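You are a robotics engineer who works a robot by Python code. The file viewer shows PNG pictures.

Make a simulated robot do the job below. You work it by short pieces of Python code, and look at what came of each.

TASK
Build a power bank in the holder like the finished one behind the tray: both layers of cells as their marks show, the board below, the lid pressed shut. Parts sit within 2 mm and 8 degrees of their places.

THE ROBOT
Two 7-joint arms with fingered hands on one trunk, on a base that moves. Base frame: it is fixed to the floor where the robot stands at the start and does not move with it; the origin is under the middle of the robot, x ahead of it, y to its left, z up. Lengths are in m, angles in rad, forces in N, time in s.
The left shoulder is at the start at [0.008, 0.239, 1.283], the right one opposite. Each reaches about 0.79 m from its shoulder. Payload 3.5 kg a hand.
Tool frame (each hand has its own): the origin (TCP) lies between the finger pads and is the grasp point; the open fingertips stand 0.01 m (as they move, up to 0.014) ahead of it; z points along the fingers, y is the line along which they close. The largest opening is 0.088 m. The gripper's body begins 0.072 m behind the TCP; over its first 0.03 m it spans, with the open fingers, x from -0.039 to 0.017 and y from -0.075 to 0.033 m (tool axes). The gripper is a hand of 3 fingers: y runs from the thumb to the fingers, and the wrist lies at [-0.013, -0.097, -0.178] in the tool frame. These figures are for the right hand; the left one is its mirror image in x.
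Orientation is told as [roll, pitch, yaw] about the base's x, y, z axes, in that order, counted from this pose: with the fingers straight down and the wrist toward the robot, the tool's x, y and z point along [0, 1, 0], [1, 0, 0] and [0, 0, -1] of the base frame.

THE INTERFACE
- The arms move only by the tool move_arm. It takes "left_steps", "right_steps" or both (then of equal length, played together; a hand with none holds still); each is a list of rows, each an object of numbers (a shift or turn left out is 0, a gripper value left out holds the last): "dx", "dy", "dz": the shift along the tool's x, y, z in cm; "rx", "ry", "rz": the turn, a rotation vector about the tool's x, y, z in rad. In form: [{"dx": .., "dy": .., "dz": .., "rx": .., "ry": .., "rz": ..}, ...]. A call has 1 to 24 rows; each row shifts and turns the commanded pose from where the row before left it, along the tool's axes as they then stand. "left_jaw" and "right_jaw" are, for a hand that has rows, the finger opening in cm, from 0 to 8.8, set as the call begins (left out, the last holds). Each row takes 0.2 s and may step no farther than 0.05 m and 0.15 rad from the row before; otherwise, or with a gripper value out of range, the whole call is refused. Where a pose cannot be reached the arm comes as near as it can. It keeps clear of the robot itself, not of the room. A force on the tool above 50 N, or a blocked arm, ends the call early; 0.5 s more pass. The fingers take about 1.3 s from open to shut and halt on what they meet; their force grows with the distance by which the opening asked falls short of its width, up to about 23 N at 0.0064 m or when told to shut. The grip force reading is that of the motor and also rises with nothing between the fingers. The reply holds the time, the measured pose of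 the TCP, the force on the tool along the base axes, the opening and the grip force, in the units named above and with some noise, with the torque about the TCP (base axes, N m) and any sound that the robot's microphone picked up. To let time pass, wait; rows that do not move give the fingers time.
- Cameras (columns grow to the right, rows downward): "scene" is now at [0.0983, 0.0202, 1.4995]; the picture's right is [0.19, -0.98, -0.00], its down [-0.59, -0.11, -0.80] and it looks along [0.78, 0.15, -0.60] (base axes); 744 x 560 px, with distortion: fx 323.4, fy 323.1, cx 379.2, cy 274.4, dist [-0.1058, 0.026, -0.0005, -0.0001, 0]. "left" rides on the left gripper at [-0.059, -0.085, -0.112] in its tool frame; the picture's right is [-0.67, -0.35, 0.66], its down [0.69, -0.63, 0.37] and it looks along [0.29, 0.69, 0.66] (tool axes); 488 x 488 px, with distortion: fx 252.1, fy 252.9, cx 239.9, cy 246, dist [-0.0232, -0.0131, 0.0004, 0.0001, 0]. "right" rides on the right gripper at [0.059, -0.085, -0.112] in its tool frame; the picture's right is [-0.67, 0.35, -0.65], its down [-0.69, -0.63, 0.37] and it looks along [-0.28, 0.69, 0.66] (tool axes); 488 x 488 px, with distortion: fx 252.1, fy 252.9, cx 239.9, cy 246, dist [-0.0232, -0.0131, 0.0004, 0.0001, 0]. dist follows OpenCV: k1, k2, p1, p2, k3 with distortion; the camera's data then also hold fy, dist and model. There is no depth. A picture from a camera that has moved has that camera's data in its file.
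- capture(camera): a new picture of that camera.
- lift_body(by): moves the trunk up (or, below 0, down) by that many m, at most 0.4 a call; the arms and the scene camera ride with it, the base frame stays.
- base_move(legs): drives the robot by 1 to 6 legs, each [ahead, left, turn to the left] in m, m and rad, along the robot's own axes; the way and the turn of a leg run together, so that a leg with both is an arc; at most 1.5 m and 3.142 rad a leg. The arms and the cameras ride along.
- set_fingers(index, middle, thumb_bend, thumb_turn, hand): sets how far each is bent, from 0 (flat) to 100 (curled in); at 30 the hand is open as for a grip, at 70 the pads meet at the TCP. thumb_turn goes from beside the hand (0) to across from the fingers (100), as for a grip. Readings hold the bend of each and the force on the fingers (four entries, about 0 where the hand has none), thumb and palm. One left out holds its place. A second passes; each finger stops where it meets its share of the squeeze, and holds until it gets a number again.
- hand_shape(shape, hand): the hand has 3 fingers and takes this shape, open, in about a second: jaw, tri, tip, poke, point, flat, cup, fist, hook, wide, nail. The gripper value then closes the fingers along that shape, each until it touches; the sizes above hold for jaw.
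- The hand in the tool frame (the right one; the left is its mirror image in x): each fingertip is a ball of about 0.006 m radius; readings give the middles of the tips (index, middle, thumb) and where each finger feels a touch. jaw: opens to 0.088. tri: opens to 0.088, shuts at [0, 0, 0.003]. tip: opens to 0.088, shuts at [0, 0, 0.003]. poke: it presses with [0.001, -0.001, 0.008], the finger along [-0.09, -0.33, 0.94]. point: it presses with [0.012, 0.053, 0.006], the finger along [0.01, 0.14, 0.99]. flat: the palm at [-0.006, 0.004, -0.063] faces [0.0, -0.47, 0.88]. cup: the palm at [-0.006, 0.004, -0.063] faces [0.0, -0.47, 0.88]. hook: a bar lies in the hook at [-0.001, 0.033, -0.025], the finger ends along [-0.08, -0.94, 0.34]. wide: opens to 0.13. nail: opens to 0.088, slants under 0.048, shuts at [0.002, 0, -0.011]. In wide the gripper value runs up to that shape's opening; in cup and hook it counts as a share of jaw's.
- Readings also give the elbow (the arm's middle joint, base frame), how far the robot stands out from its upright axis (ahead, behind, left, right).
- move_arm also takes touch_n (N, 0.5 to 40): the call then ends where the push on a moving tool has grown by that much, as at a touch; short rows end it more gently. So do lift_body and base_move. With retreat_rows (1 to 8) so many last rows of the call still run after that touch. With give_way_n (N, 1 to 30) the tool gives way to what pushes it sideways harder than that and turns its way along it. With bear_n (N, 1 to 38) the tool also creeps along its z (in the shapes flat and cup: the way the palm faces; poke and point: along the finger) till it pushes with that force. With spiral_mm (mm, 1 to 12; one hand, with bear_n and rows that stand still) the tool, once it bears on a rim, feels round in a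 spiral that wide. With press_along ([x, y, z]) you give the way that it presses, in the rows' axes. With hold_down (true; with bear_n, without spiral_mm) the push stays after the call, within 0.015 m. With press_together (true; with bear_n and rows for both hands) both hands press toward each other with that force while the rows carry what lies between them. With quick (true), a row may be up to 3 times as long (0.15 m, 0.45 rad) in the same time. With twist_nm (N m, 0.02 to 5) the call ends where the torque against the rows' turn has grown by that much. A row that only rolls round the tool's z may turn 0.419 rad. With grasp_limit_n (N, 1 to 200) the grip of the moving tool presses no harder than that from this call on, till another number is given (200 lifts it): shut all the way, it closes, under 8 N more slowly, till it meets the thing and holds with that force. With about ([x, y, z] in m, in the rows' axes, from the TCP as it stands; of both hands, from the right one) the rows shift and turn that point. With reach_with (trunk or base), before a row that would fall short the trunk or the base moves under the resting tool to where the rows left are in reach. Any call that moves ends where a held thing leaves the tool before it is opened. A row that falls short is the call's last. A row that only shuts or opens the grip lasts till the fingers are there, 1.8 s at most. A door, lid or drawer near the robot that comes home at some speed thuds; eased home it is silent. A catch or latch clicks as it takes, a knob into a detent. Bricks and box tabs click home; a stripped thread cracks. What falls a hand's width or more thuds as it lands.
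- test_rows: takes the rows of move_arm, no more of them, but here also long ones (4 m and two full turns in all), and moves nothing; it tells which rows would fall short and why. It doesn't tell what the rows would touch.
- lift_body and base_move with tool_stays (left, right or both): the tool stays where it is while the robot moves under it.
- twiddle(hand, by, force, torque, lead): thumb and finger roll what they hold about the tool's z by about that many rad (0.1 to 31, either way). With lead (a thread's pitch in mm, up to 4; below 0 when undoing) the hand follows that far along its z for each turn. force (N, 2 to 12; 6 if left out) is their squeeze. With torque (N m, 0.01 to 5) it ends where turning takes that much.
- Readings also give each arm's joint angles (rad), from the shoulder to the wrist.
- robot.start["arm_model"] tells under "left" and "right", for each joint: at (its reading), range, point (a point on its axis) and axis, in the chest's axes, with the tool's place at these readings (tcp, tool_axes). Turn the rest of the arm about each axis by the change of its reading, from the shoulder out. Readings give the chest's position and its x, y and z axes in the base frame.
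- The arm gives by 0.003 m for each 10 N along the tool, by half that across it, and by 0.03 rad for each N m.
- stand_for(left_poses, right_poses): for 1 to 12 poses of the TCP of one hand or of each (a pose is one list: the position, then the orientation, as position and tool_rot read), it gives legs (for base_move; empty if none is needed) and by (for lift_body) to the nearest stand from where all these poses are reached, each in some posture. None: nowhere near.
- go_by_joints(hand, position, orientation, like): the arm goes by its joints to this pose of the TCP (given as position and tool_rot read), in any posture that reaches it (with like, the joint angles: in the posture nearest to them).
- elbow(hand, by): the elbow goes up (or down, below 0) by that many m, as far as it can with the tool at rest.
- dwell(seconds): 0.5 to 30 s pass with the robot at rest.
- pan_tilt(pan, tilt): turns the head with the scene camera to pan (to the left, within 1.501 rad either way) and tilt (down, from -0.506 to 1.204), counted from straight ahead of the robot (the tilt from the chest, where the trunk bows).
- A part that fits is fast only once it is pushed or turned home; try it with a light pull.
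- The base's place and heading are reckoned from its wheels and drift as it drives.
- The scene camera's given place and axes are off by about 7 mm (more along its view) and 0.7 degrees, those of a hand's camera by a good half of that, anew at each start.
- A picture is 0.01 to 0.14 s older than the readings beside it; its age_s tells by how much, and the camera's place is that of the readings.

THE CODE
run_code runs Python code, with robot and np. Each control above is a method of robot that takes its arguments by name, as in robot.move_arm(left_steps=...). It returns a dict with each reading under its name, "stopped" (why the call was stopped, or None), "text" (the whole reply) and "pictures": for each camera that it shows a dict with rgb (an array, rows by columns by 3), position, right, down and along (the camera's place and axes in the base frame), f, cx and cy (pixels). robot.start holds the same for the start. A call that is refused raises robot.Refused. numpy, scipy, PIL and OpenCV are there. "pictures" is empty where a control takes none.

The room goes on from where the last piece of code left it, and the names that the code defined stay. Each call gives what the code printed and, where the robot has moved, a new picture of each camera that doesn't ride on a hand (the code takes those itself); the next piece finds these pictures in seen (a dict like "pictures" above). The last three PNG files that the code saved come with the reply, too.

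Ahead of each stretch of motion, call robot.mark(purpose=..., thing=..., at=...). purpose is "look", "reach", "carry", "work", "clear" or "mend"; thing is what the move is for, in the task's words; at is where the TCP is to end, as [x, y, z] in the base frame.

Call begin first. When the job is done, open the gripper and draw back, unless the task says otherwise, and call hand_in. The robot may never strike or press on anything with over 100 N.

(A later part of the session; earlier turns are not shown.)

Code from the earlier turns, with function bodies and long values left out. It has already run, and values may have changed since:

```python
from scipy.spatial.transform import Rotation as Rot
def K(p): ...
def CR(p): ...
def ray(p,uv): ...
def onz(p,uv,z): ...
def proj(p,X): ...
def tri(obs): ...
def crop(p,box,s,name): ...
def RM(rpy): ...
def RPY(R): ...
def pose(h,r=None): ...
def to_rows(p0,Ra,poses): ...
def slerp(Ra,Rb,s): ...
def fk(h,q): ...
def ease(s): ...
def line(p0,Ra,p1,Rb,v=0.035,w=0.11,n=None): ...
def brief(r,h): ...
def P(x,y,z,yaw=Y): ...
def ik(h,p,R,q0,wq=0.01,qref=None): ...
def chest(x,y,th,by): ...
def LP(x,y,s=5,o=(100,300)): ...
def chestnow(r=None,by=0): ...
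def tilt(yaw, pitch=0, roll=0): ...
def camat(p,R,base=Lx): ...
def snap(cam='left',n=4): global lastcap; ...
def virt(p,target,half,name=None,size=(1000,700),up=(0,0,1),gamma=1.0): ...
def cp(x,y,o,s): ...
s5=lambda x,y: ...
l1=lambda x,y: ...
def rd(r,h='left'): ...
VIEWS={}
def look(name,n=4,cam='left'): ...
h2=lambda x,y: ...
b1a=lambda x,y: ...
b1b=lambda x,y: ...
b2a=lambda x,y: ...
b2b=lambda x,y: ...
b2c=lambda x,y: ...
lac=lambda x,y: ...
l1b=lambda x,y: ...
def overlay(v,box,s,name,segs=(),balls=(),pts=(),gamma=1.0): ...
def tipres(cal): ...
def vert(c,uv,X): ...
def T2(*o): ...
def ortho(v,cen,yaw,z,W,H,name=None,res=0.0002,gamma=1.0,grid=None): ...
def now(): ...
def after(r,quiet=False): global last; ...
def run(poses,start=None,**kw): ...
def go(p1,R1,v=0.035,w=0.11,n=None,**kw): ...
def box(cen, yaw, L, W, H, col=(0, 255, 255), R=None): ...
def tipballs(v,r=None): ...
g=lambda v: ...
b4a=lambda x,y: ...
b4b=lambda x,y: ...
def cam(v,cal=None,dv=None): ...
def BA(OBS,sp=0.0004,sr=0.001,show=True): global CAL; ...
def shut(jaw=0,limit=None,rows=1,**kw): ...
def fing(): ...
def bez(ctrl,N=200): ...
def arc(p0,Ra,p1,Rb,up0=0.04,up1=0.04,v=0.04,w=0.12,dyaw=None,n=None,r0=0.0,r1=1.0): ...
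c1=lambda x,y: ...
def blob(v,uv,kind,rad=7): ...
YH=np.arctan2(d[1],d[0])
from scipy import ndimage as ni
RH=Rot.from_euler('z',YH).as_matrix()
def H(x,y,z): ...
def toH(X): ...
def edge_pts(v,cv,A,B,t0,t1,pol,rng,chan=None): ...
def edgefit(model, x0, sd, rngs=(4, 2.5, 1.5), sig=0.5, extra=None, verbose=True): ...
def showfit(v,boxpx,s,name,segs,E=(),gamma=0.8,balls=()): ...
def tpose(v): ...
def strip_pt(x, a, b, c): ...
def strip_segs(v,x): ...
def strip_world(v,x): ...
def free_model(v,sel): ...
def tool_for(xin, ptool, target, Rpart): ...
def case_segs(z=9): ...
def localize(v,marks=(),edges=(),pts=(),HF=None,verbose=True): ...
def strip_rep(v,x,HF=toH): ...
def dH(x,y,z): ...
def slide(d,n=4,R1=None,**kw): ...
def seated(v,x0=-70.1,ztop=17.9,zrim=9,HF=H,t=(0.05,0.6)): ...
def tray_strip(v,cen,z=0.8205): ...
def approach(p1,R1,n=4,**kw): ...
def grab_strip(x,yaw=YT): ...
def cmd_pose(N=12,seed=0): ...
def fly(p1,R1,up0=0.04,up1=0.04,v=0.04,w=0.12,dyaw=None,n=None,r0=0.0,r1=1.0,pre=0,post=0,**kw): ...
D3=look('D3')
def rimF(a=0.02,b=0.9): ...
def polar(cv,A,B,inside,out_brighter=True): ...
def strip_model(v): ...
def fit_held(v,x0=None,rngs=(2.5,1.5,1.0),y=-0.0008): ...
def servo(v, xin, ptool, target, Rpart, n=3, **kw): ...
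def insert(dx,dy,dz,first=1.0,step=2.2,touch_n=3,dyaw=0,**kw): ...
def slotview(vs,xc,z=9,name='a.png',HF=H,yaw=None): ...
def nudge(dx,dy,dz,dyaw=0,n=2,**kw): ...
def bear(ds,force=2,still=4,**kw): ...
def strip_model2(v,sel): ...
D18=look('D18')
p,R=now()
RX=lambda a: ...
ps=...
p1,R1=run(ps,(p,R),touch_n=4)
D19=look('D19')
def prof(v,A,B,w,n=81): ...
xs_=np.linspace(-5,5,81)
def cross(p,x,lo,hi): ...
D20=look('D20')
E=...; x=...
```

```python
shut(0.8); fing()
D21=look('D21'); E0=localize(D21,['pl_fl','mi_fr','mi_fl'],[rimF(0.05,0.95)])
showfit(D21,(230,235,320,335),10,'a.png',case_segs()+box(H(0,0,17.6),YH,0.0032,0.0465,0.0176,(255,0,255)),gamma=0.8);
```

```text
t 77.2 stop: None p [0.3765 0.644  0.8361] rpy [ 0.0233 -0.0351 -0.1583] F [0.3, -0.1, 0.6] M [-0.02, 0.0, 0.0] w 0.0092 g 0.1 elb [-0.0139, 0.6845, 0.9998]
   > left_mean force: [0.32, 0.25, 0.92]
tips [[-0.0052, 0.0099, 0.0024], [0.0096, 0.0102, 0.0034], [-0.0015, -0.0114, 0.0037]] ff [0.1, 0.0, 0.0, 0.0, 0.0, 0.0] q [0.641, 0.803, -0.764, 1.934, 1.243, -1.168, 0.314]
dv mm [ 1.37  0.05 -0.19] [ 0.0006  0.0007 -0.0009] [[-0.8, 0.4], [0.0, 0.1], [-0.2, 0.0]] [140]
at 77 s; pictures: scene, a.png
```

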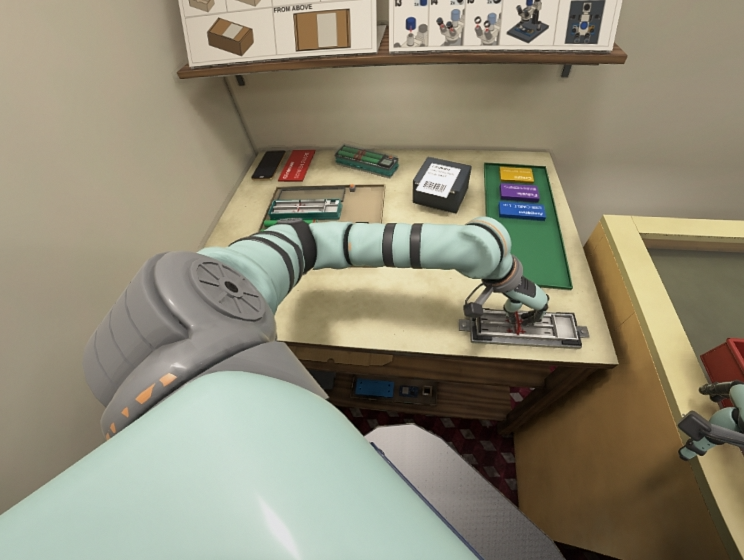

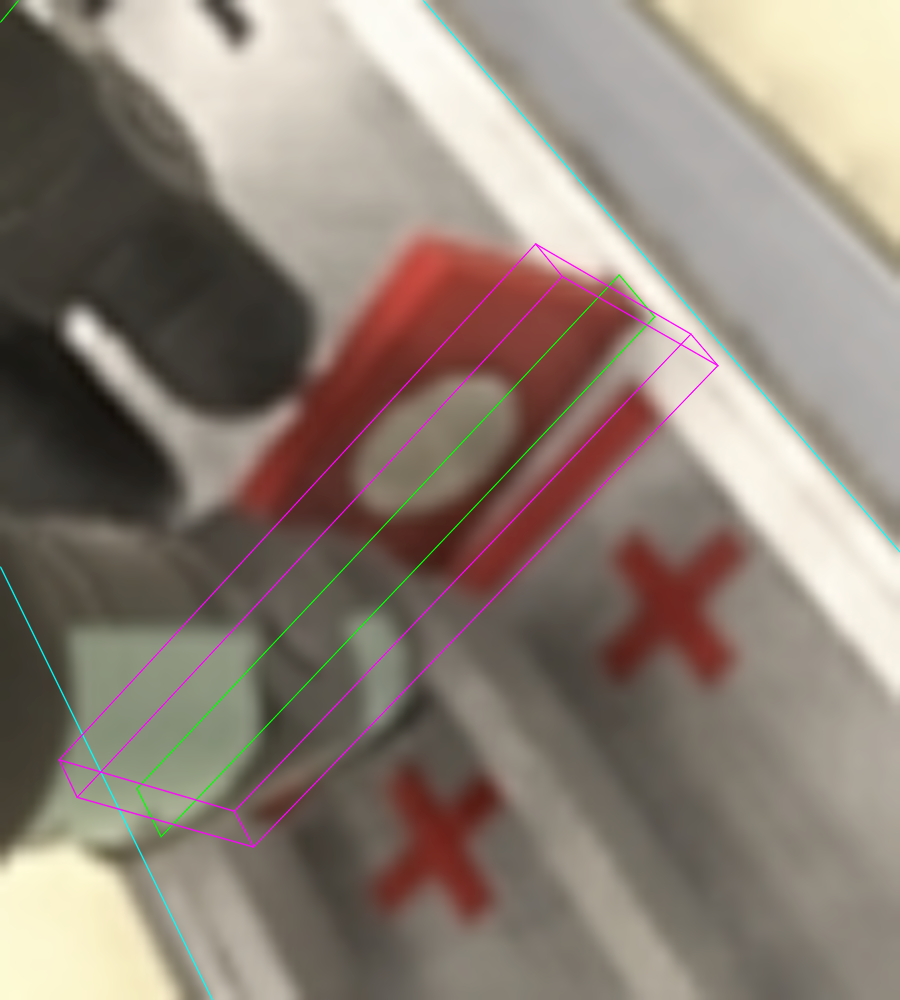

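```python
def free_strip(v,x0,sd,sel,HF=H,rngs=(4,2.5,1.5,1)):
    cv=cam(v)
    def Wf(x): 
        Q=Rot.from_rotvec(x[3:6]).as_matrix(); return lambda a,b,c:HF(*(x[:3]+Q@np.array([b*1.6,(a+1)*23.25,(1-c)*17.8])))
    def m(x):
        W=Wf(x);ce=W(0,0,0.5)
        L=[(W(-1,1,0),W(1,1,0),0.03,0.35),(W(-1,1,0),W(-1,1,1),0.1,0.9),(W(-1,-1,1),W(1,-1,1),0.04,0.3)]
        return [(v,cv,*L[i][:2],*L[i][2:],polar(cv,L[i][0],L[i][1],ce)) for i in sel]
    x,E=edgefit(m,x0,sd,rngs=rngs);W=Wf(x)
    sg=[(W(-1,b,c),W(1,b,c)) for b in(-1,1) for c in(0,1)]+[(W(a,-1,c),W(a,1,c)) for a in(-1,1) for c in(0,1)]+[(W(a,b,0),W(a,b,1)) for a in(-1,1) for b in(-1,1)]
    print('bottom front',toH(W(-1,0,1)).round(2),'bottom back',toH(W(1,0,1)).round(2),'top front',toH(W(-1,0,0)).round(2),'top back',toH(W(1,0,0)).round(2))
    return x,E,sg
D21=look('D21',12); localize(D21,['pl_fl','pl_bl','mi_fr','mi_fl'],[rimF(0.05,0.95)])
x,E,sg=free_strip(D21,[0,-23.3,8.8,-0.19,0,0],[0.7,1,1,0.03,0.05,0.02],[0,1,2])
showfit(D21,(240,245,315,325),12,'a.png',sg,E,gamma=0.9)
slotview([D3,D21],0,name='b.png')
```

```text
dv mm [ 1.42  0.04 -0.24] [ 0.0004  0.0005 -0.0011] [[-0.9, 0.4], [0.1, -0.9], [-0.0, 0.2], [-0.2, 0.1]] [140]
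fit [  0.4511 -23.5426   9.0763  -0.182   -0.0634   0.0026] sd [0.5924 0.2411 0.779  0.0174 0.0134 0.0161] rms 0.2 [15, 10, 11]
bottom front [  0.45 -23.54   9.08] bottom back [ 0.6  22.19  0.66] top front [ -0.67 -20.32  26.55] top back [-0.53 25.41 18.13]
at 77 s; pictures: a.png, b.png
```

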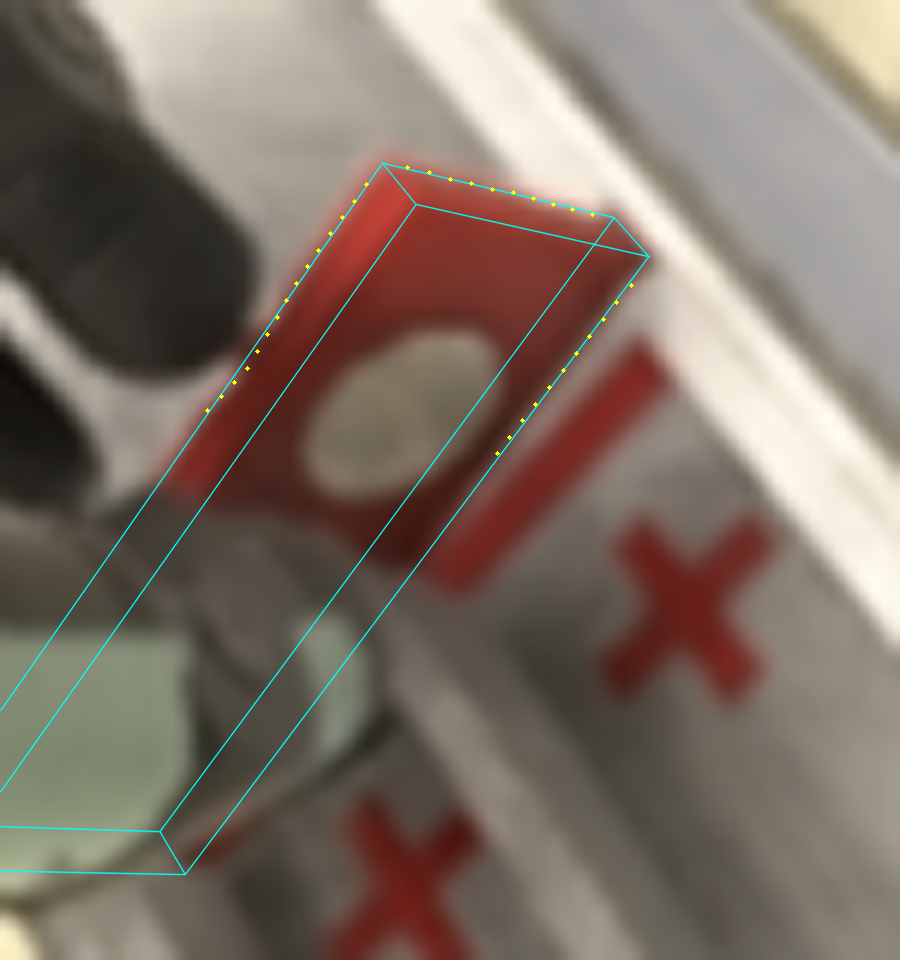

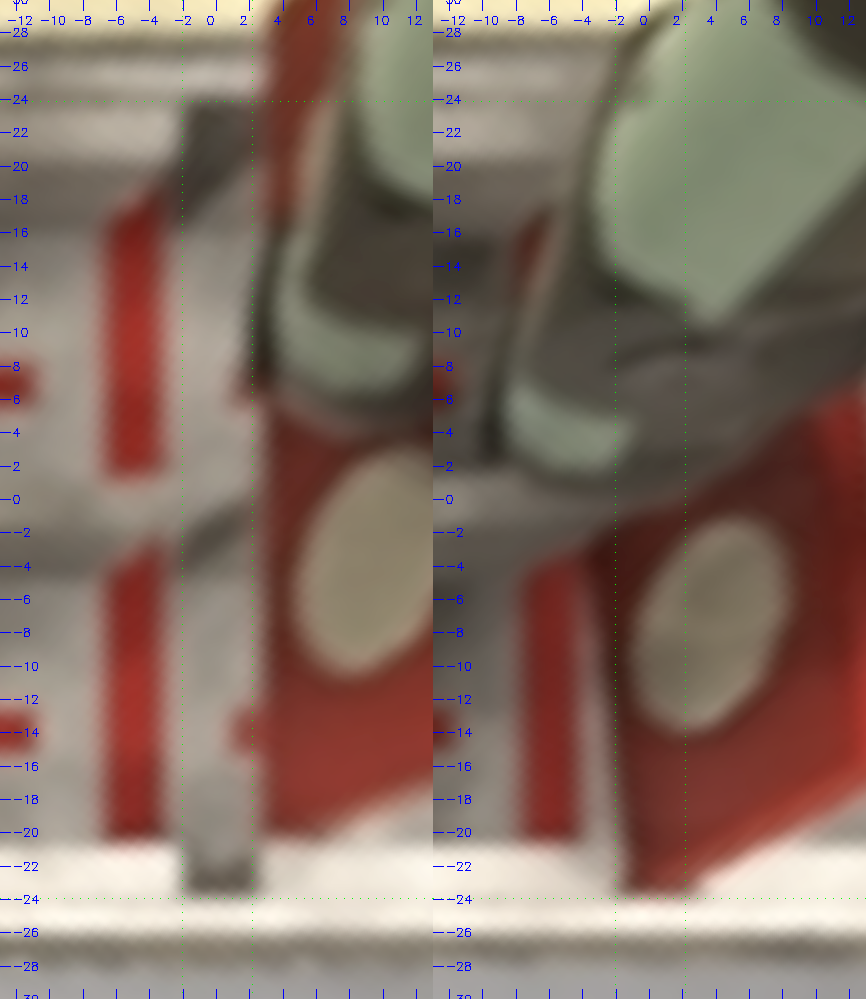

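```python
robot.mark(purpose="mend", thing="red contact strip", at=H(0,2,22).tolist())
def move_rel(v,pt,Rt,n=3,**kw):
    p,R=tpose(v); return run([(p+(pt-p)*i/n,slerp(R,Rt,i/n)) for i in range(1,n+1)],(p,R),**kw)
Rg=RX(-0.17)@RM([0,0,YH])
pt=H(-0.2,2.3,22.3)-Rg@np.array([0.0,-0.001,-0.0002])
move_rel(D21,pt,Rg,n=4,touch_n=3)
shut(0,limit=14); fing()
D22=look('D22'); localize(D22,['pl_fl','mi_fr','mi_fl'],[rimF(0.05,0.95)])
xs,E=edgefit(strip_model2(D22,[0,1,2]),[-0.0,-0.0012,0.0,0.0,0.0,0.0],[0.0015,0.0001,0.0015,0.06,0.05,0.04],rngs=(3,2,1.0)); strip_rep(D22,xs)
showfit(D22,(230,235,320,335),10,'a.png',case_segs()+strip_segs(D22,xs),E,gamma=0.8);
```

```text
t 78.3 stop: None p [0.3763 0.6445 0.833 ] rpy [-0.1691 -0.0012 -0.079 ] F [0.0, 0.4, 0.2] M [-0.04, 0.01, 0.02] w 0.0087 g 0.1 elb [-0.0041, 0.6915, 1.0066]
t 79.2 stop: None p [0.3763 0.6443 0.8328] rpy [-0.1694 -0.0005 -0.0783] F [-0.1, 0.3, -0.2] M [0.04, -0.01, -0.01] w 0.0005 g 14.1 elb [-0.0041, 0.6915, 1.0066]
   > left_mean force: [0.14, 0.4, 0.35]
   > left_touch: [[-0.0033, 0.0019, 0.0028], [0.0093, 0.0015, 0.0025], [0.0002, -0.0014, 0.0019]]
tips [[-0.0047, 0.0056, 0.0029], [0.009, 0.0055, 0.0029], [0.0006, -0.0064, 0.0026]] ff [7.1, 4.2, 0.1, 0.0, 11.2, 0.1] q [0.672, 0.806, -0.756, 1.836, 1.442, -1.168, 0.339]
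dv mm [1.52 0.95 0.23] [ 0.0004  0.0006 -0.0016] [[-0.6, 0.0], [0.0, 0.1], [-0.3, 0.1]] [145]
fit [-0.0001 -0.0012 -0.0009 -0.002  -0.0174 -0.0107] sd [0.0002 0.0001 0.0004 0.0093 0.0198 0.0198] rms 0.19 [9, 9, 19]
bottom front [  0.95 -23.5    9.93] bottom back [ 0.37 22.19  1.32] top mid [ 0.62  2.66 23.22]
at 79 s; pictures: scene, a.png
```

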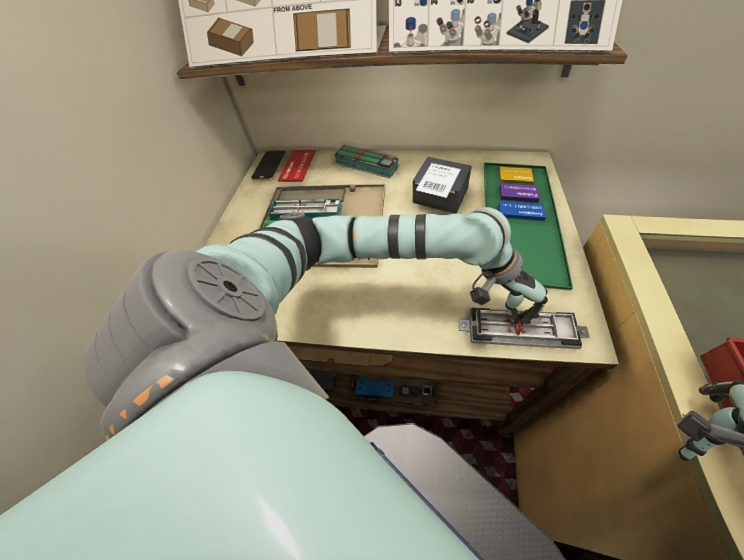

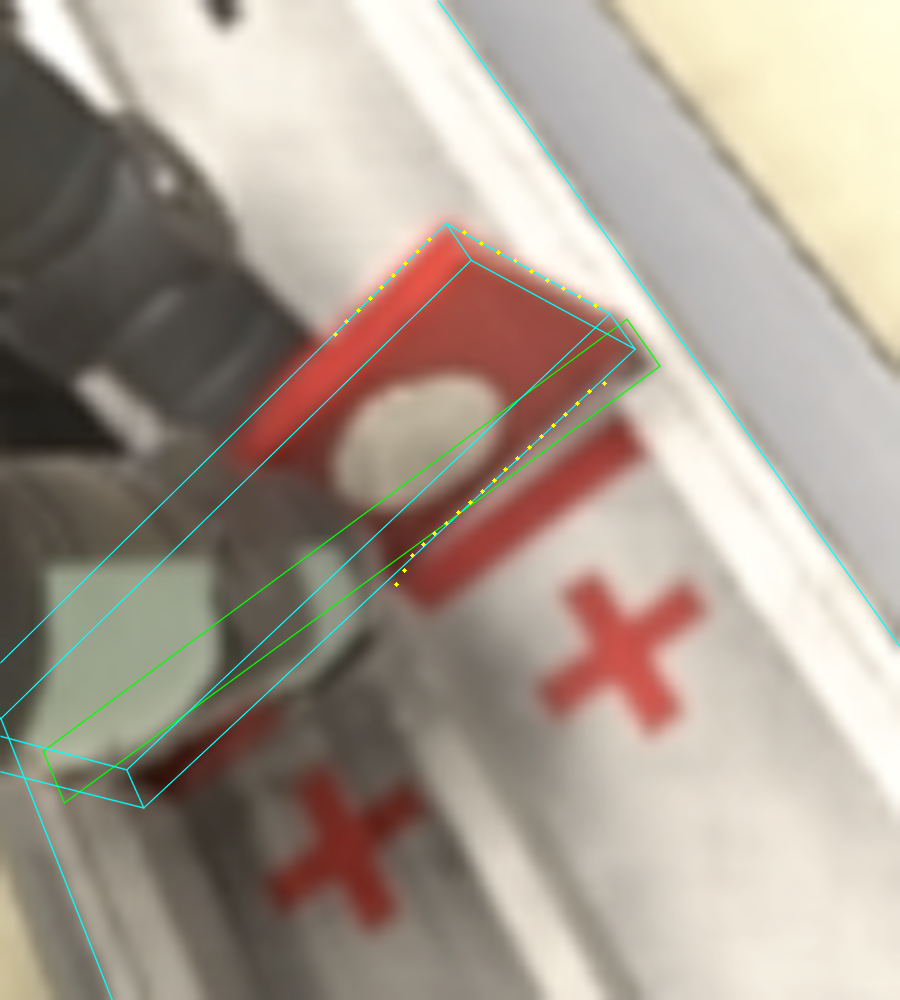

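```python
def Rstrip(roll,yaw=0): return Rot.from_rotvec(RH[:,0]*roll).as_matrix()@RM([0,0,YH+yaw])
pt,Rt=tool_for(xs,strip_pt(xs,1,0,1),H(0.2,23.9,7.0),Rstrip(-0.065))
move_rel(D22,pt,Rt,n=5)
def check(name,xs,marks=['pl_fl','mi_fr','mi_fl'],sel=[0,1,2],xc=0,prev=None):
    v=look(name,6); localize(v,marks,[rimF(0.05,0.95)])
    x,E=edgefit(strip_model2(v,sel),[xs[0],-0.0012,*xs[2:]],[0.001,0.0001,0.001,0.04,0.03,0.03],rngs=(2,1.0)); strip_rep(v,x)
    slotview(([prev] if prev else [])+[v],xc); return v,x
D23,xs=check('D23',xs,prev=D3)
```

```text
t 80.7 stop: None p [0.3751 0.6445 0.8364] rpy [-0.0497 -0.0006 -0.0938] F [1.2, -1.1, -0.8] M [0.01, -0.03, -0.02] w 0.0004 g 13.9 elb [-0.0071, 0.6913, 1.0033]
   > left_touch: [[-0.0067, 0.0015, 0.0028], [0.0095, 0.0026, 0.0031], [-0.0003, -0.0018, 0.0014]]
dv mm [ 1.38 -0.73  0.25] [ 0.0004  0.0007 -0.0009] [[-1.1, -0.0], [0.1, 0.1], [-0.2, 0.1]] [143]
fit [-0.0004 -0.0012 -0.0008 -0.047  -0.004  -0.0182] sd [0.0002 0.0001 0.0004 0.009  0.018  0.0168] rms 0.22 [9, 9, 20]
bottom front [  0.15 -23.45  10.06] bottom back [-0.1  22.98  7.55] top mid [-0.8   0.73 26.66]
at 81 s; pictures: scene, a.png
```

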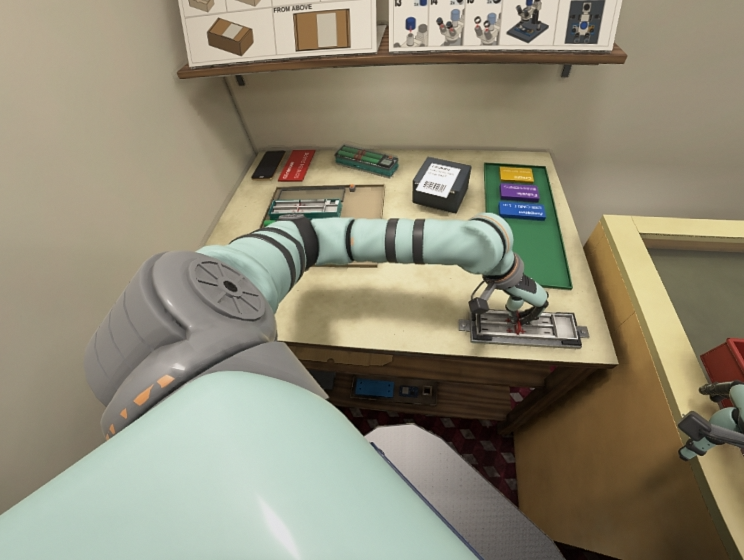

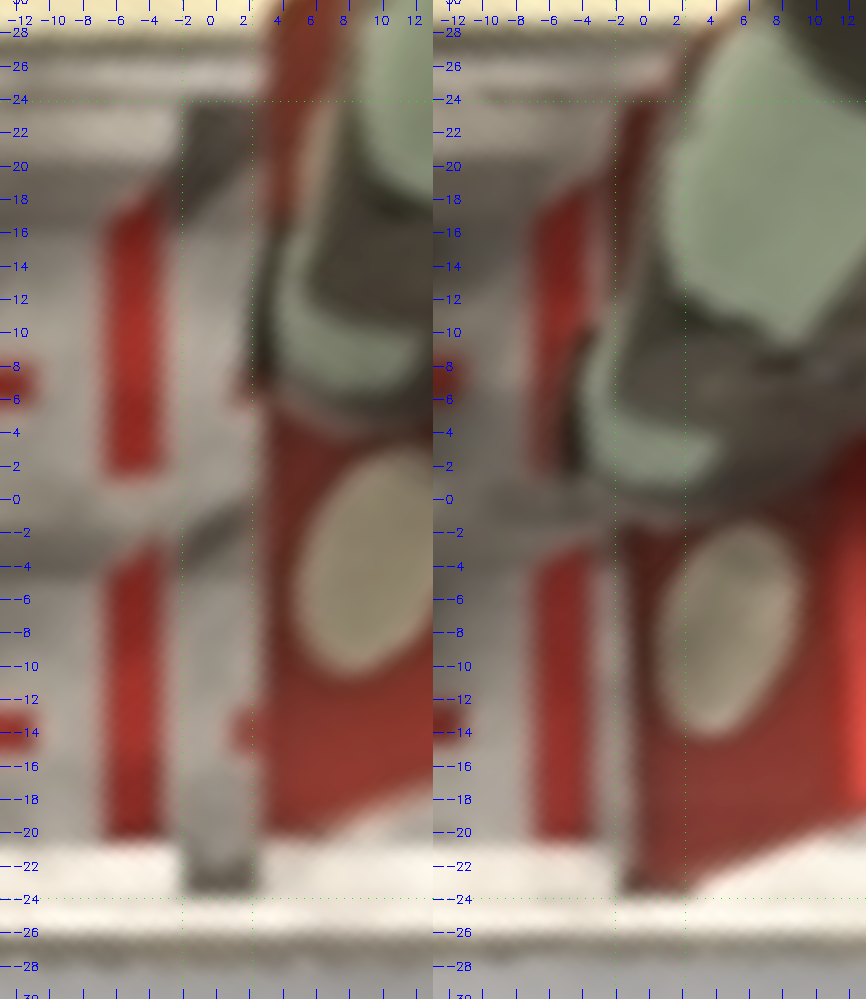

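```python
p,R=tpose(D23); piv=p+R@strip_pt(xs,1,0,1)
ps=[]
for i,(a,dy,dx) in enumerate([(0.0,0.5,0.2),(0.02,0.6,0.3),(0.04,0.6,0.3),(0.06,0.6,0.3),(0.08,0.4,0.3),(0.09,0.0,0.3)]):
    ps.append((piv+RX(a)@(p-piv)+dH(dx,dy,-0.25*i),RX(a)@R))
run(ps,(p,R),touch_n=3.5)
D24,xs=check('D24',xs,prev=D23)
```

```text
t 82.5 stop: stopped in row 6 (left hand): the force on the tool changed by as much as was asked; the commanded pose now lies on the row's line, as far along as the tool got p [0.3758 0.6428 0.8357] rpy [ 0.0287 -0.0016 -0.0936] F [1.6, 0.5, 2.5] M [-0.03, -0.05, -0.01] w 0.0004 g 14.1 elb [-0.0086, 0.6859, 1.0031]
   > left_touch: [[-0.0062, 0.002, 0.0017], [0.0095, 0.0021, 0.0033], [0.0007, -0.0024, 0.0018]]
   > stopped in row 6 (left hand): the force on the tool changed by as much as was asked; the commanded pose now lies on the row's line, as far along as the tool got
dv mm [ 0.29  0.46 -0.29] [0.0006 0.0003 0.0009] [[-0.3, 0.1], [-0.0, 0.4], [-0.3, 0.0]] [143]
fit [ 0.0001 -0.0012 -0.0009 -0.0682 -0.0714 -0.0226] sd [0.0002 0.0001 0.0003 0.0089 0.0222 0.0178] rms 0.12 [8, 9, 20]
bottom front [  0.43 -23.22   8.68] bottom back [-0.01 23.24  6.69] top mid [-1.04  0.76 25.52]
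at 83 s; pictures: scene, a.png
```

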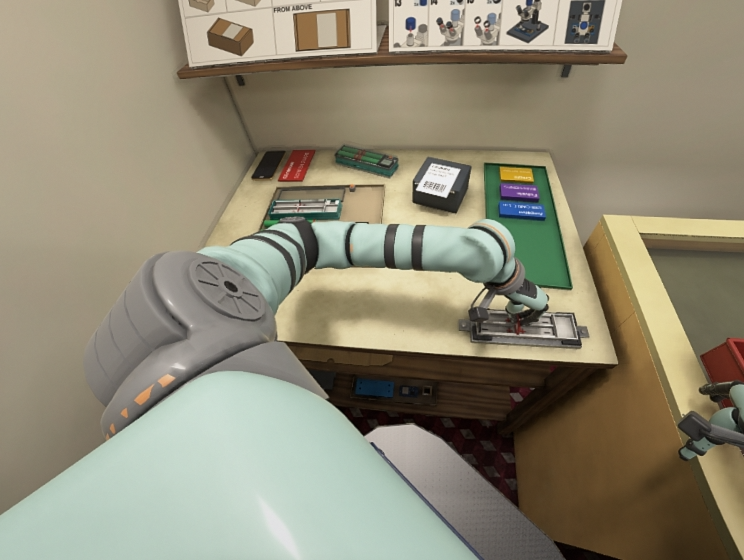

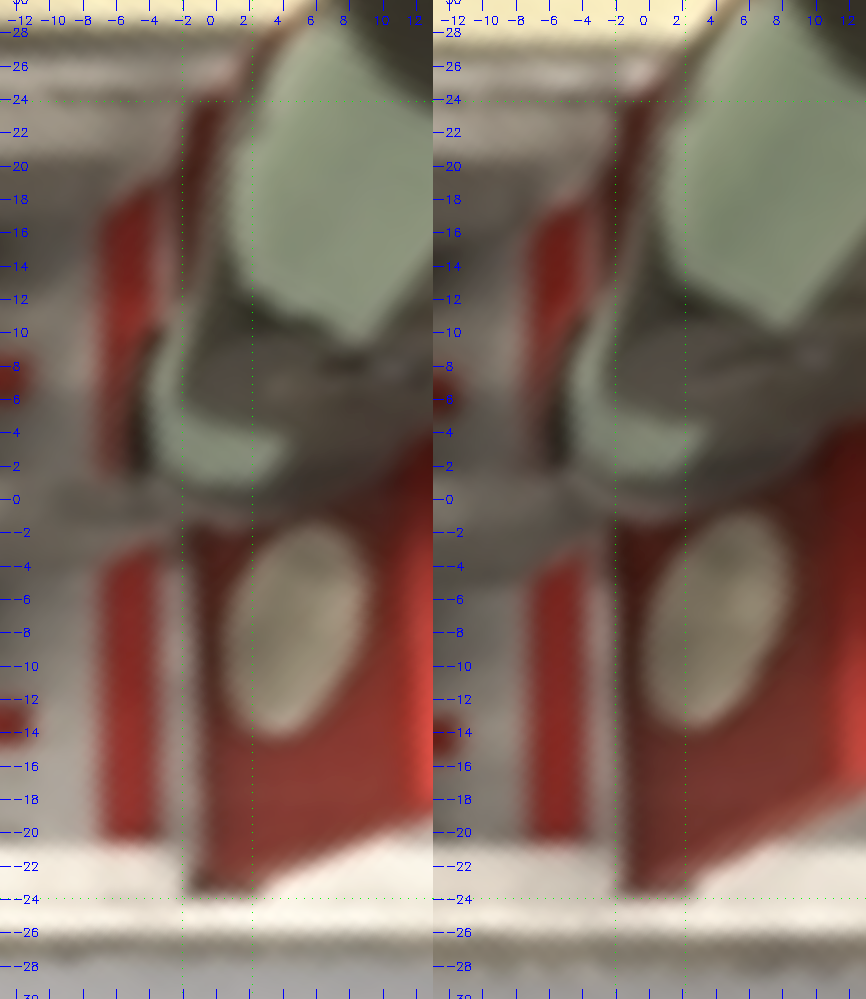

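```python
p,R=tpose(D24); piv=p+R@strip_pt(xs,1,0,1); RZ=lambda a:Rot.from_euler('z',a).as_matrix()
ps=[]
for s in (0.5,1):
    Q=RZ(-0.035*s)@RX(-0.065*s); ps.append((piv+RX(-0.065*s)@(p-piv)+dH(0.9,0.5,-0.9)*s,Q@R))
run(ps,(p,R))
D25,xs=check('D25',xs,prev=D24)
```

```text
t 83.4 stop: None p [0.3758 0.6452 0.8361] rpy [-0.0332 -0.0004 -0.1254] F [-0.4, -1.9, 0.3] M [-0.03, 0.01, -0.01] w 0.0004 g 14.9 elb [-0.0053, 0.6932, 1.0058]
   > left_touch: [[-0.0059, 0.0017, 0.0027], [0.0104, 0.0011, 0.0031], [0.0001, -0.0018, 0.0018]]
dv mm [ 1.47 -0.43 -0.44] [ 0.0005  0.0005 -0.0006] [[-1.0, 0.5], [0.0, 0.1], [-0.2, 0.0]] [143]
fit [-0.0004 -0.0012 -0.0006 -0.0361 -0.0527 -0.0276] sd [0.0002 0.0001 0.0004 0.0089 0.0185 0.017 ] rms 0.18 [9, 9, 20]
bottom front [  0.11 -22.91   9.61] bottom back [ 0.91 23.41  5.61] top mid [-0.08  1.79 25.43]
at 83 s; pictures: scene, a.png
```

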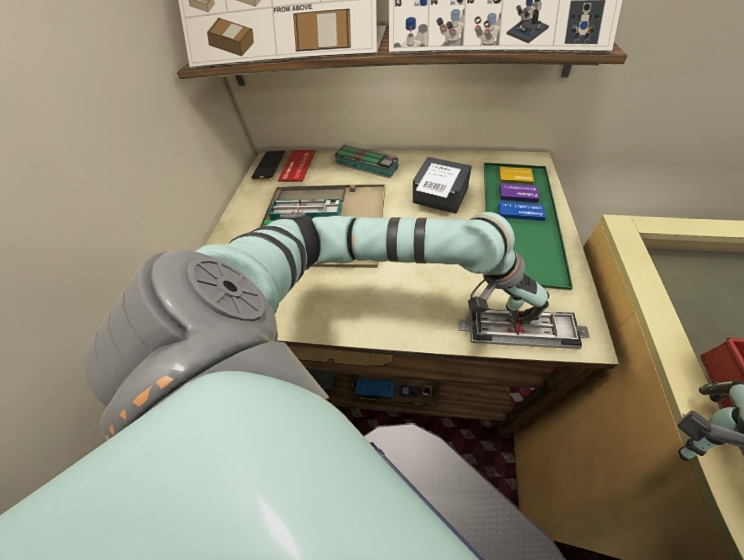

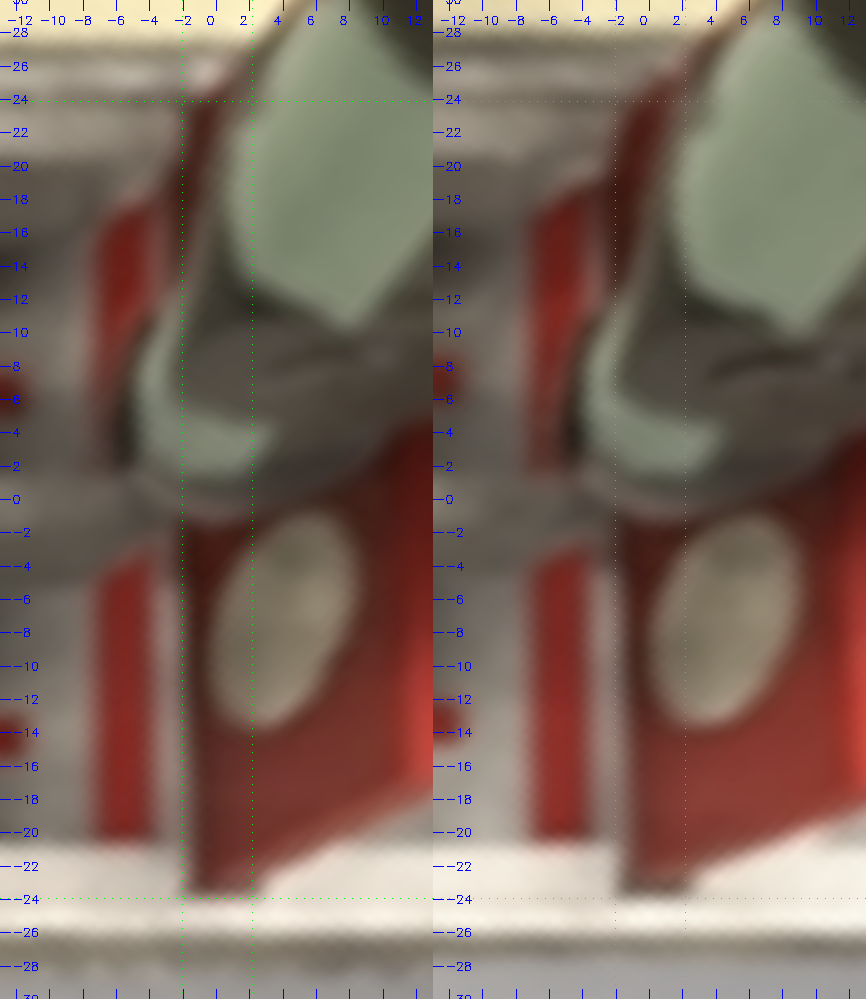

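```python
p,R=tpose(D25); piv=p+R@strip_pt(xs,1,0,1)
ps=[]
for i,a in enumerate([0.02,0.04,0.06,0.08,0.10]):
    ps.append((piv+RX(a)@(p-piv)+dH(-0.15,0,-0.1*i),RZ(-0.008)@RX(a)@R))
run(ps,(p,R),touch_n=3.5)
D26,xs=check('D26',xs,prev=D25,sel=[0,1,2])
```

```text
t 85.2 stop: stopped in row 5 (left hand): the force on the tool changed by as much as was asked; the commanded pose now lies on the row's line, as far along as the tool got p [0.3771 0.6438 0.8352] rpy [ 0.0549 -0.0017 -0.1354] F [0.4, -0.1, 1.6] M [-0.07, 0.03, 0.01] w 0.0004 g 13.9 elb [-0.0071, 0.6902, 1.0037]
   > left_touch: [[-0.0064, 0.002, 0.0033], [0.0096, 0.0025, 0.0037], [0.0, -0.0027, 0.0019]]
   > stopped in row 5 (left hand): the force on the tool changed by as much as was asked; the commanded pose now lies on the row's line, as far along as the tool got
dv mm [ 0.09  0.18 -0.63] [0.0006 0.0004 0.0003] [[-0.4, 0.4], [-0.0, 0.2], [-0.3, 0.0]] [143]
fit [ 0.     -0.0012 -0.0008 -0.0279 -0.131  -0.03  ] sd [0.0002 0.0001 0.0003 0.0093 0.0219 0.0183] rms 0.22 [8, 9, 20]
bottom front [ -0.12 -23.07   8.55] bottom back [ 1.04 23.28  5.02] top mid [-0.02  1.48 24.63]
at 85 s; pictures: scene, a.png
```

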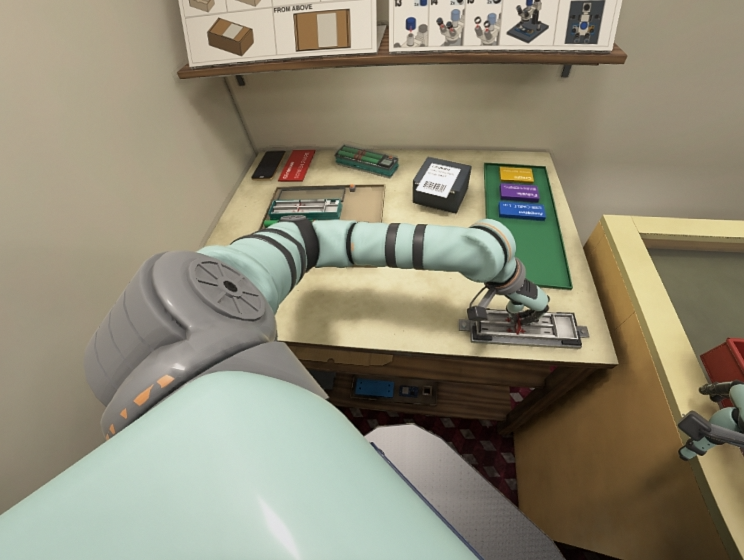

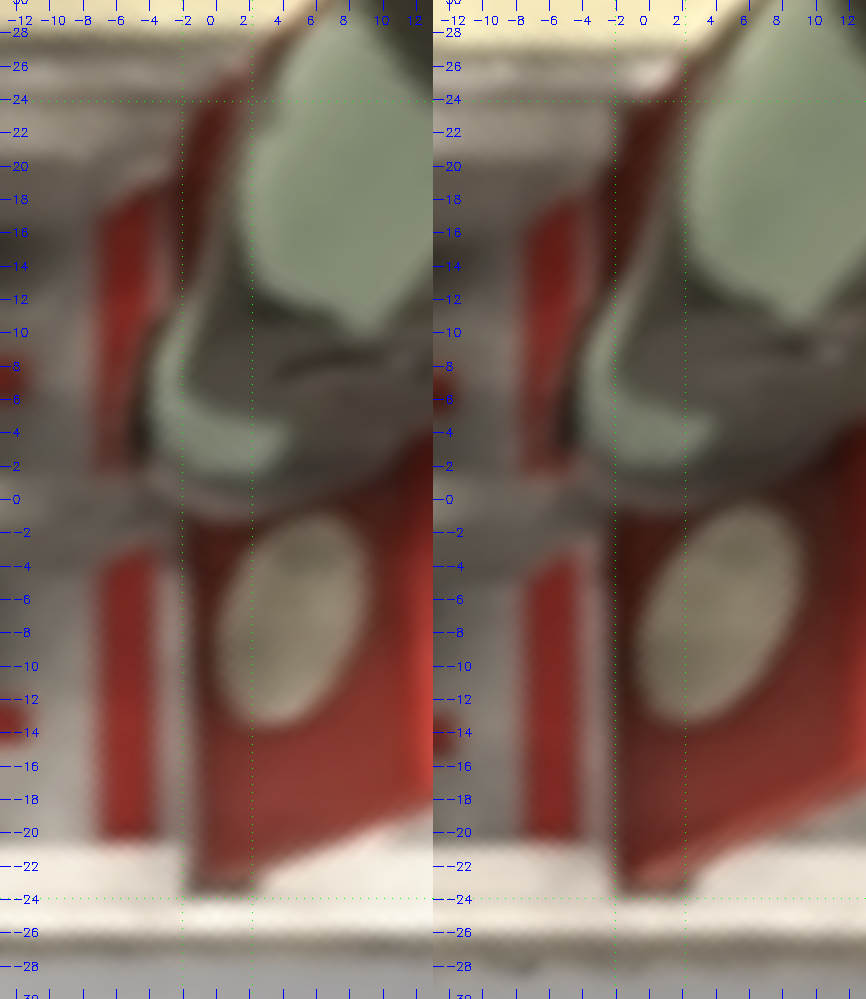

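```python
p,R=now()
ps=[(p+dH(0.05*i,min(0.7,0.35*i),0),RZ(0.009*i)@R) for i in range(1,8)]
run(ps,(p,R))
D27,xs=check('D27',xs,prev=D26,sel=[0,1,2])
```

```text
t 87.1 stop: None p [0.3765 0.6456 0.8343] rpy [ 0.046   0.0017 -0.0718] F [-0.7, -0.4, 1.6] M [-0.05, 0.03, 0.0] w 0.0004 g 13.8 elb [-0.0051, 0.6869, 1.0009]
   > left_touch: [[-0.0067, 0.0021, 0.003], [0.0096, 0.0019, 0.0033], [0.0005, -0.0021, 0.0024]]
dv mm [ 1.01 -1.34  0.11] [ 0.0005  0.0012 -0.0016] [[-0.4, -0.1], [0.1, 0.4], [-0.2, 0.2]] [147]
fit [ 0.     -0.0012 -0.001  -0.0159 -0.1387  0.0033] sd [0.0002 0.0001 0.0003 0.0091 0.0183 0.0181] rms 0.15 [8, 10, 20]
bottom front [  0.47 -23.18   8.94] bottom back [ 0.27 23.12  4.65] top mid [ 0.13  1.62 24.62]
at 87 s; pictures: scene, a.png
```

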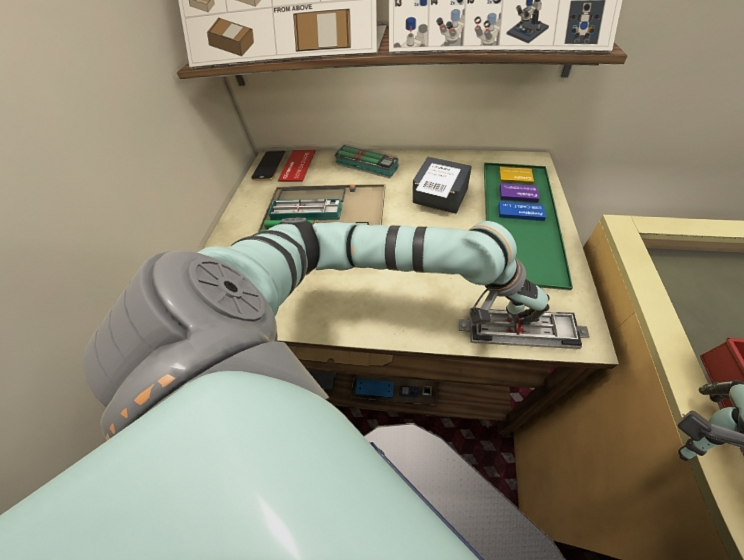

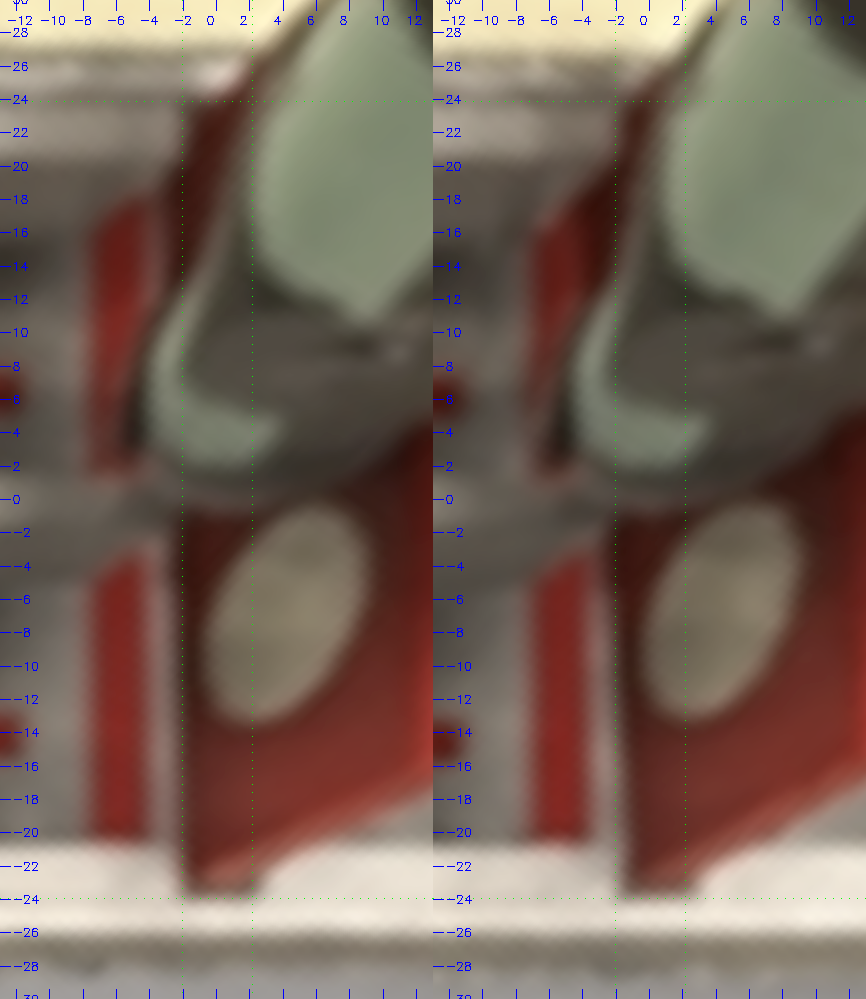

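```python
xr=xs.copy(); xr[3]=-0.01; xr[4]=-0.05; xr[5]=-0.01
p,R=tpose(D27)
pt,Rt=tool_for(xr,strip_pt(xr,-1,0,1),H(0.2,-22.2,10.3),Rstrip(0.075))
ps=[(p+dH(0,-0.3,2.5),RX(-0.01)@R),(p+dH(0,-0.6,5.5),R),((p+pt)/2+dH(0,0,3),slerp(R,Rt,0.5)),(pt+dH(0,0,1),Rt),(pt,Rt)]
run(ps,(p,R))
D28,xs=check('D28',xr,prev=D27,sel=[0,1,2,3,4])
showfit(D28,(230,235,320,335),10,'b.png',case_segs()+strip_segs(D28,xs),gamma=0.8);
```

```text
t 88.3 stop: None p [0.3758 0.6424 0.8381] rpy [ 0.123   0.0127 -0.0893] F [-0.2, -0.1, 0.4] M [0.0, 0.03, 0.0] w 0.0003 g 14.2 elb [-0.0006, 0.6867, 0.9975]
   > left_touch: [[-0.004, 0.0021, 0.0027], [0.0104, 0.0005, 0.0015], [-0.0009, -0.0017, 0.0019]]
dv mm [ 0.86 -0.06  1.31] [ 0.0002  0.0004 -0.0022] [[0.2, -0.1], [-0.2, 0.1], [-0.3, 0.1]] [145]
fit [ 0.0007 -0.0012 -0.0007 -0.0051 -0.0429 -0.0562] sd [0.0002 0.0001 0.0003 0.0085 0.0125 0.0093] rms 0.32 [10, 10, 21, 3, 2]
bottom front [  0.5  -21.43   9.73] bottom back [-1.61 24.87 13.47] top mid [-0.45  0.28 29.44]
at 88 s; pictures: scene, a.png, b.png
```

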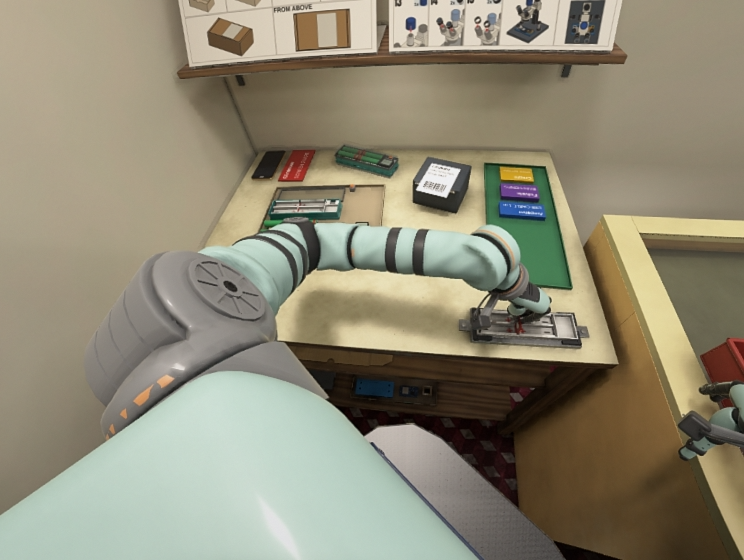

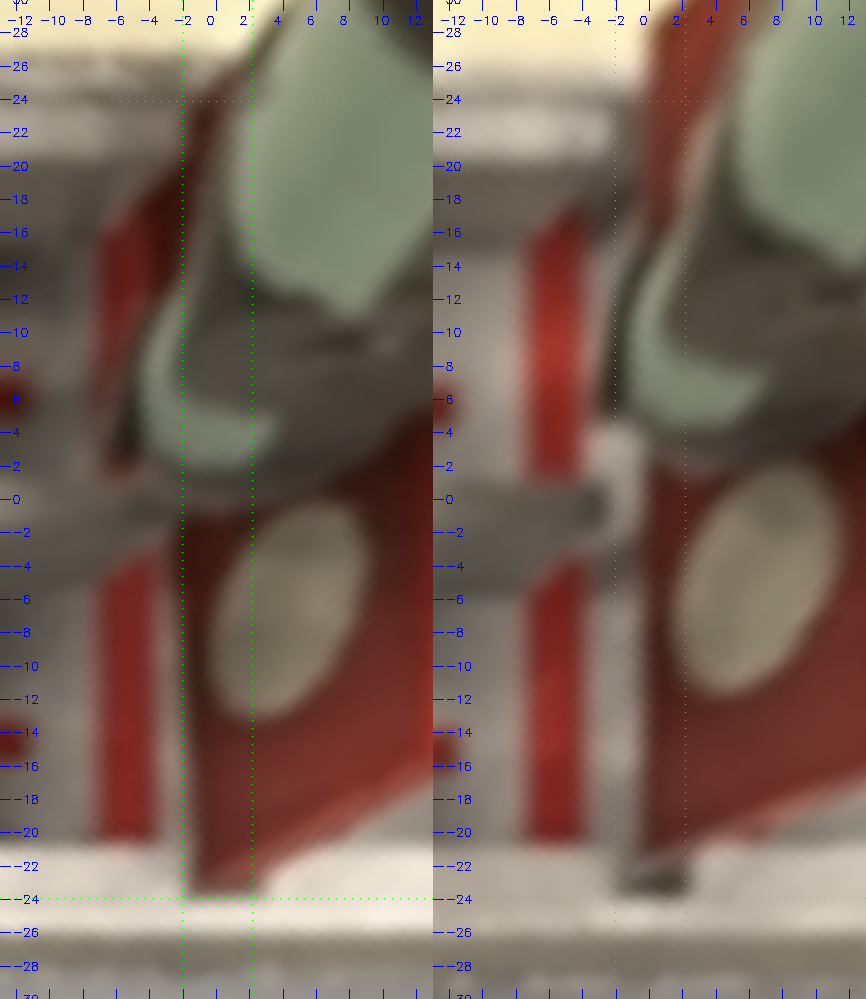

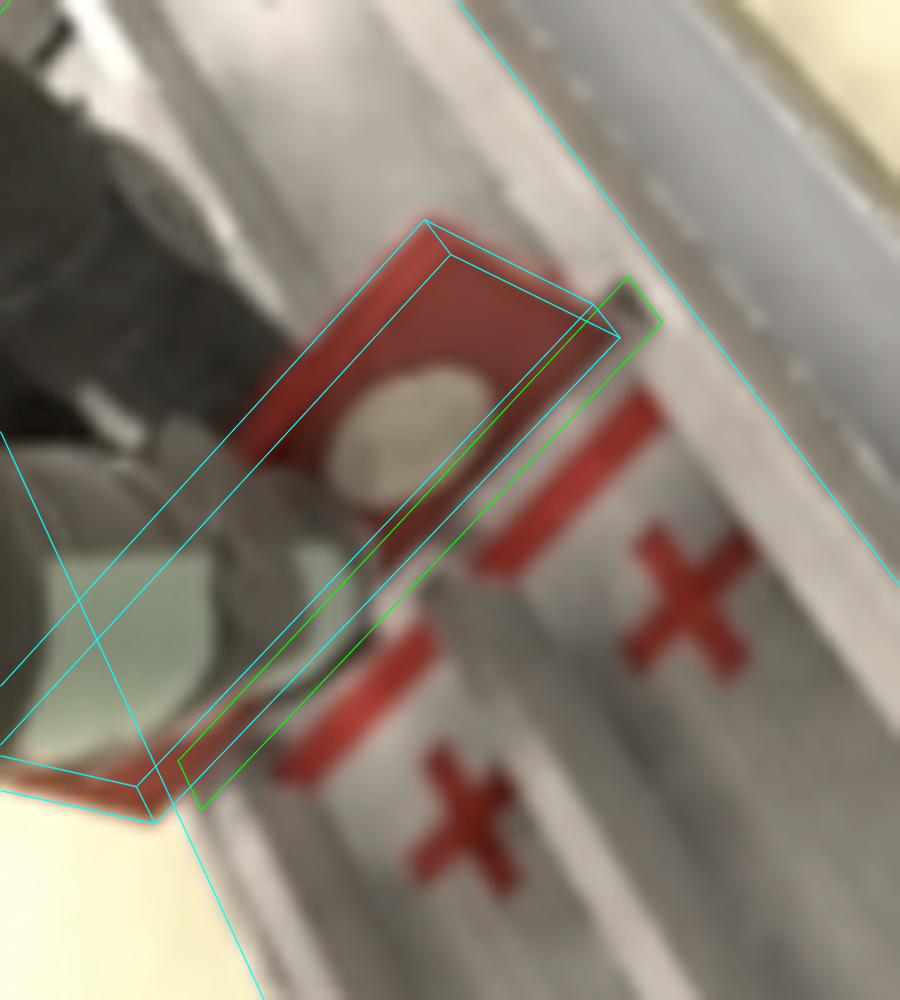

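```python
p,R=tpose(D28)
pt,Rt=tool_for(xs,strip_pt(xs,-1,0,1),H(0.2,-22.2,9.5),Rstrip(0.08))
ps=[((p+pt)/2,slerp(R,Rt,0.5)),(pt,Rt)]+[(pt+dH(0,0,-1.0*i),Rt) for i in range(1,6)]
run(ps,(p,R),touch_n=2.5)
D29,xs=check('D29',xs,prev=D28,sel=[0,1,2,3,4])
```

```text
t 90.2 stop: None p [0.3765 0.6421 0.834 ] rpy [ 0.1219  0.0143 -0.1379] F [-0.9, -0.3, 0.2] M [0.02, 0.0, 0.03] w 0.0004 g 14.1 elb [-0.0056, 0.69, 0.9993]
   > left_touch: [[-0.0037, 0.0014, 0.0033], [0.0084, 0.0002, 0.0021], [0.0012, -0.0026, 0.0021]]
dv mm [ 0.88 -0.68  0.45] [ 0.0003  0.0009 -0.0007] [[-0.6, -0.4], [0.1, 0.4], [-0.0, 0.2]] [144]
fit [ 0.0002 -0.0012 -0.0006 -0.0091  0.011  -0.0759] sd [0.0002 0.0001 0.0003 0.0091 0.0151 0.0105] rms 0.34 [11, 7, 20, 2, 2]
bottom front [  0.79 -21.6    3.5 ] bottom back [-0.03 24.48  9.69] top mid [ 0.36 -0.94 24.34]
at 90 s; pictures: scene, a.png
```

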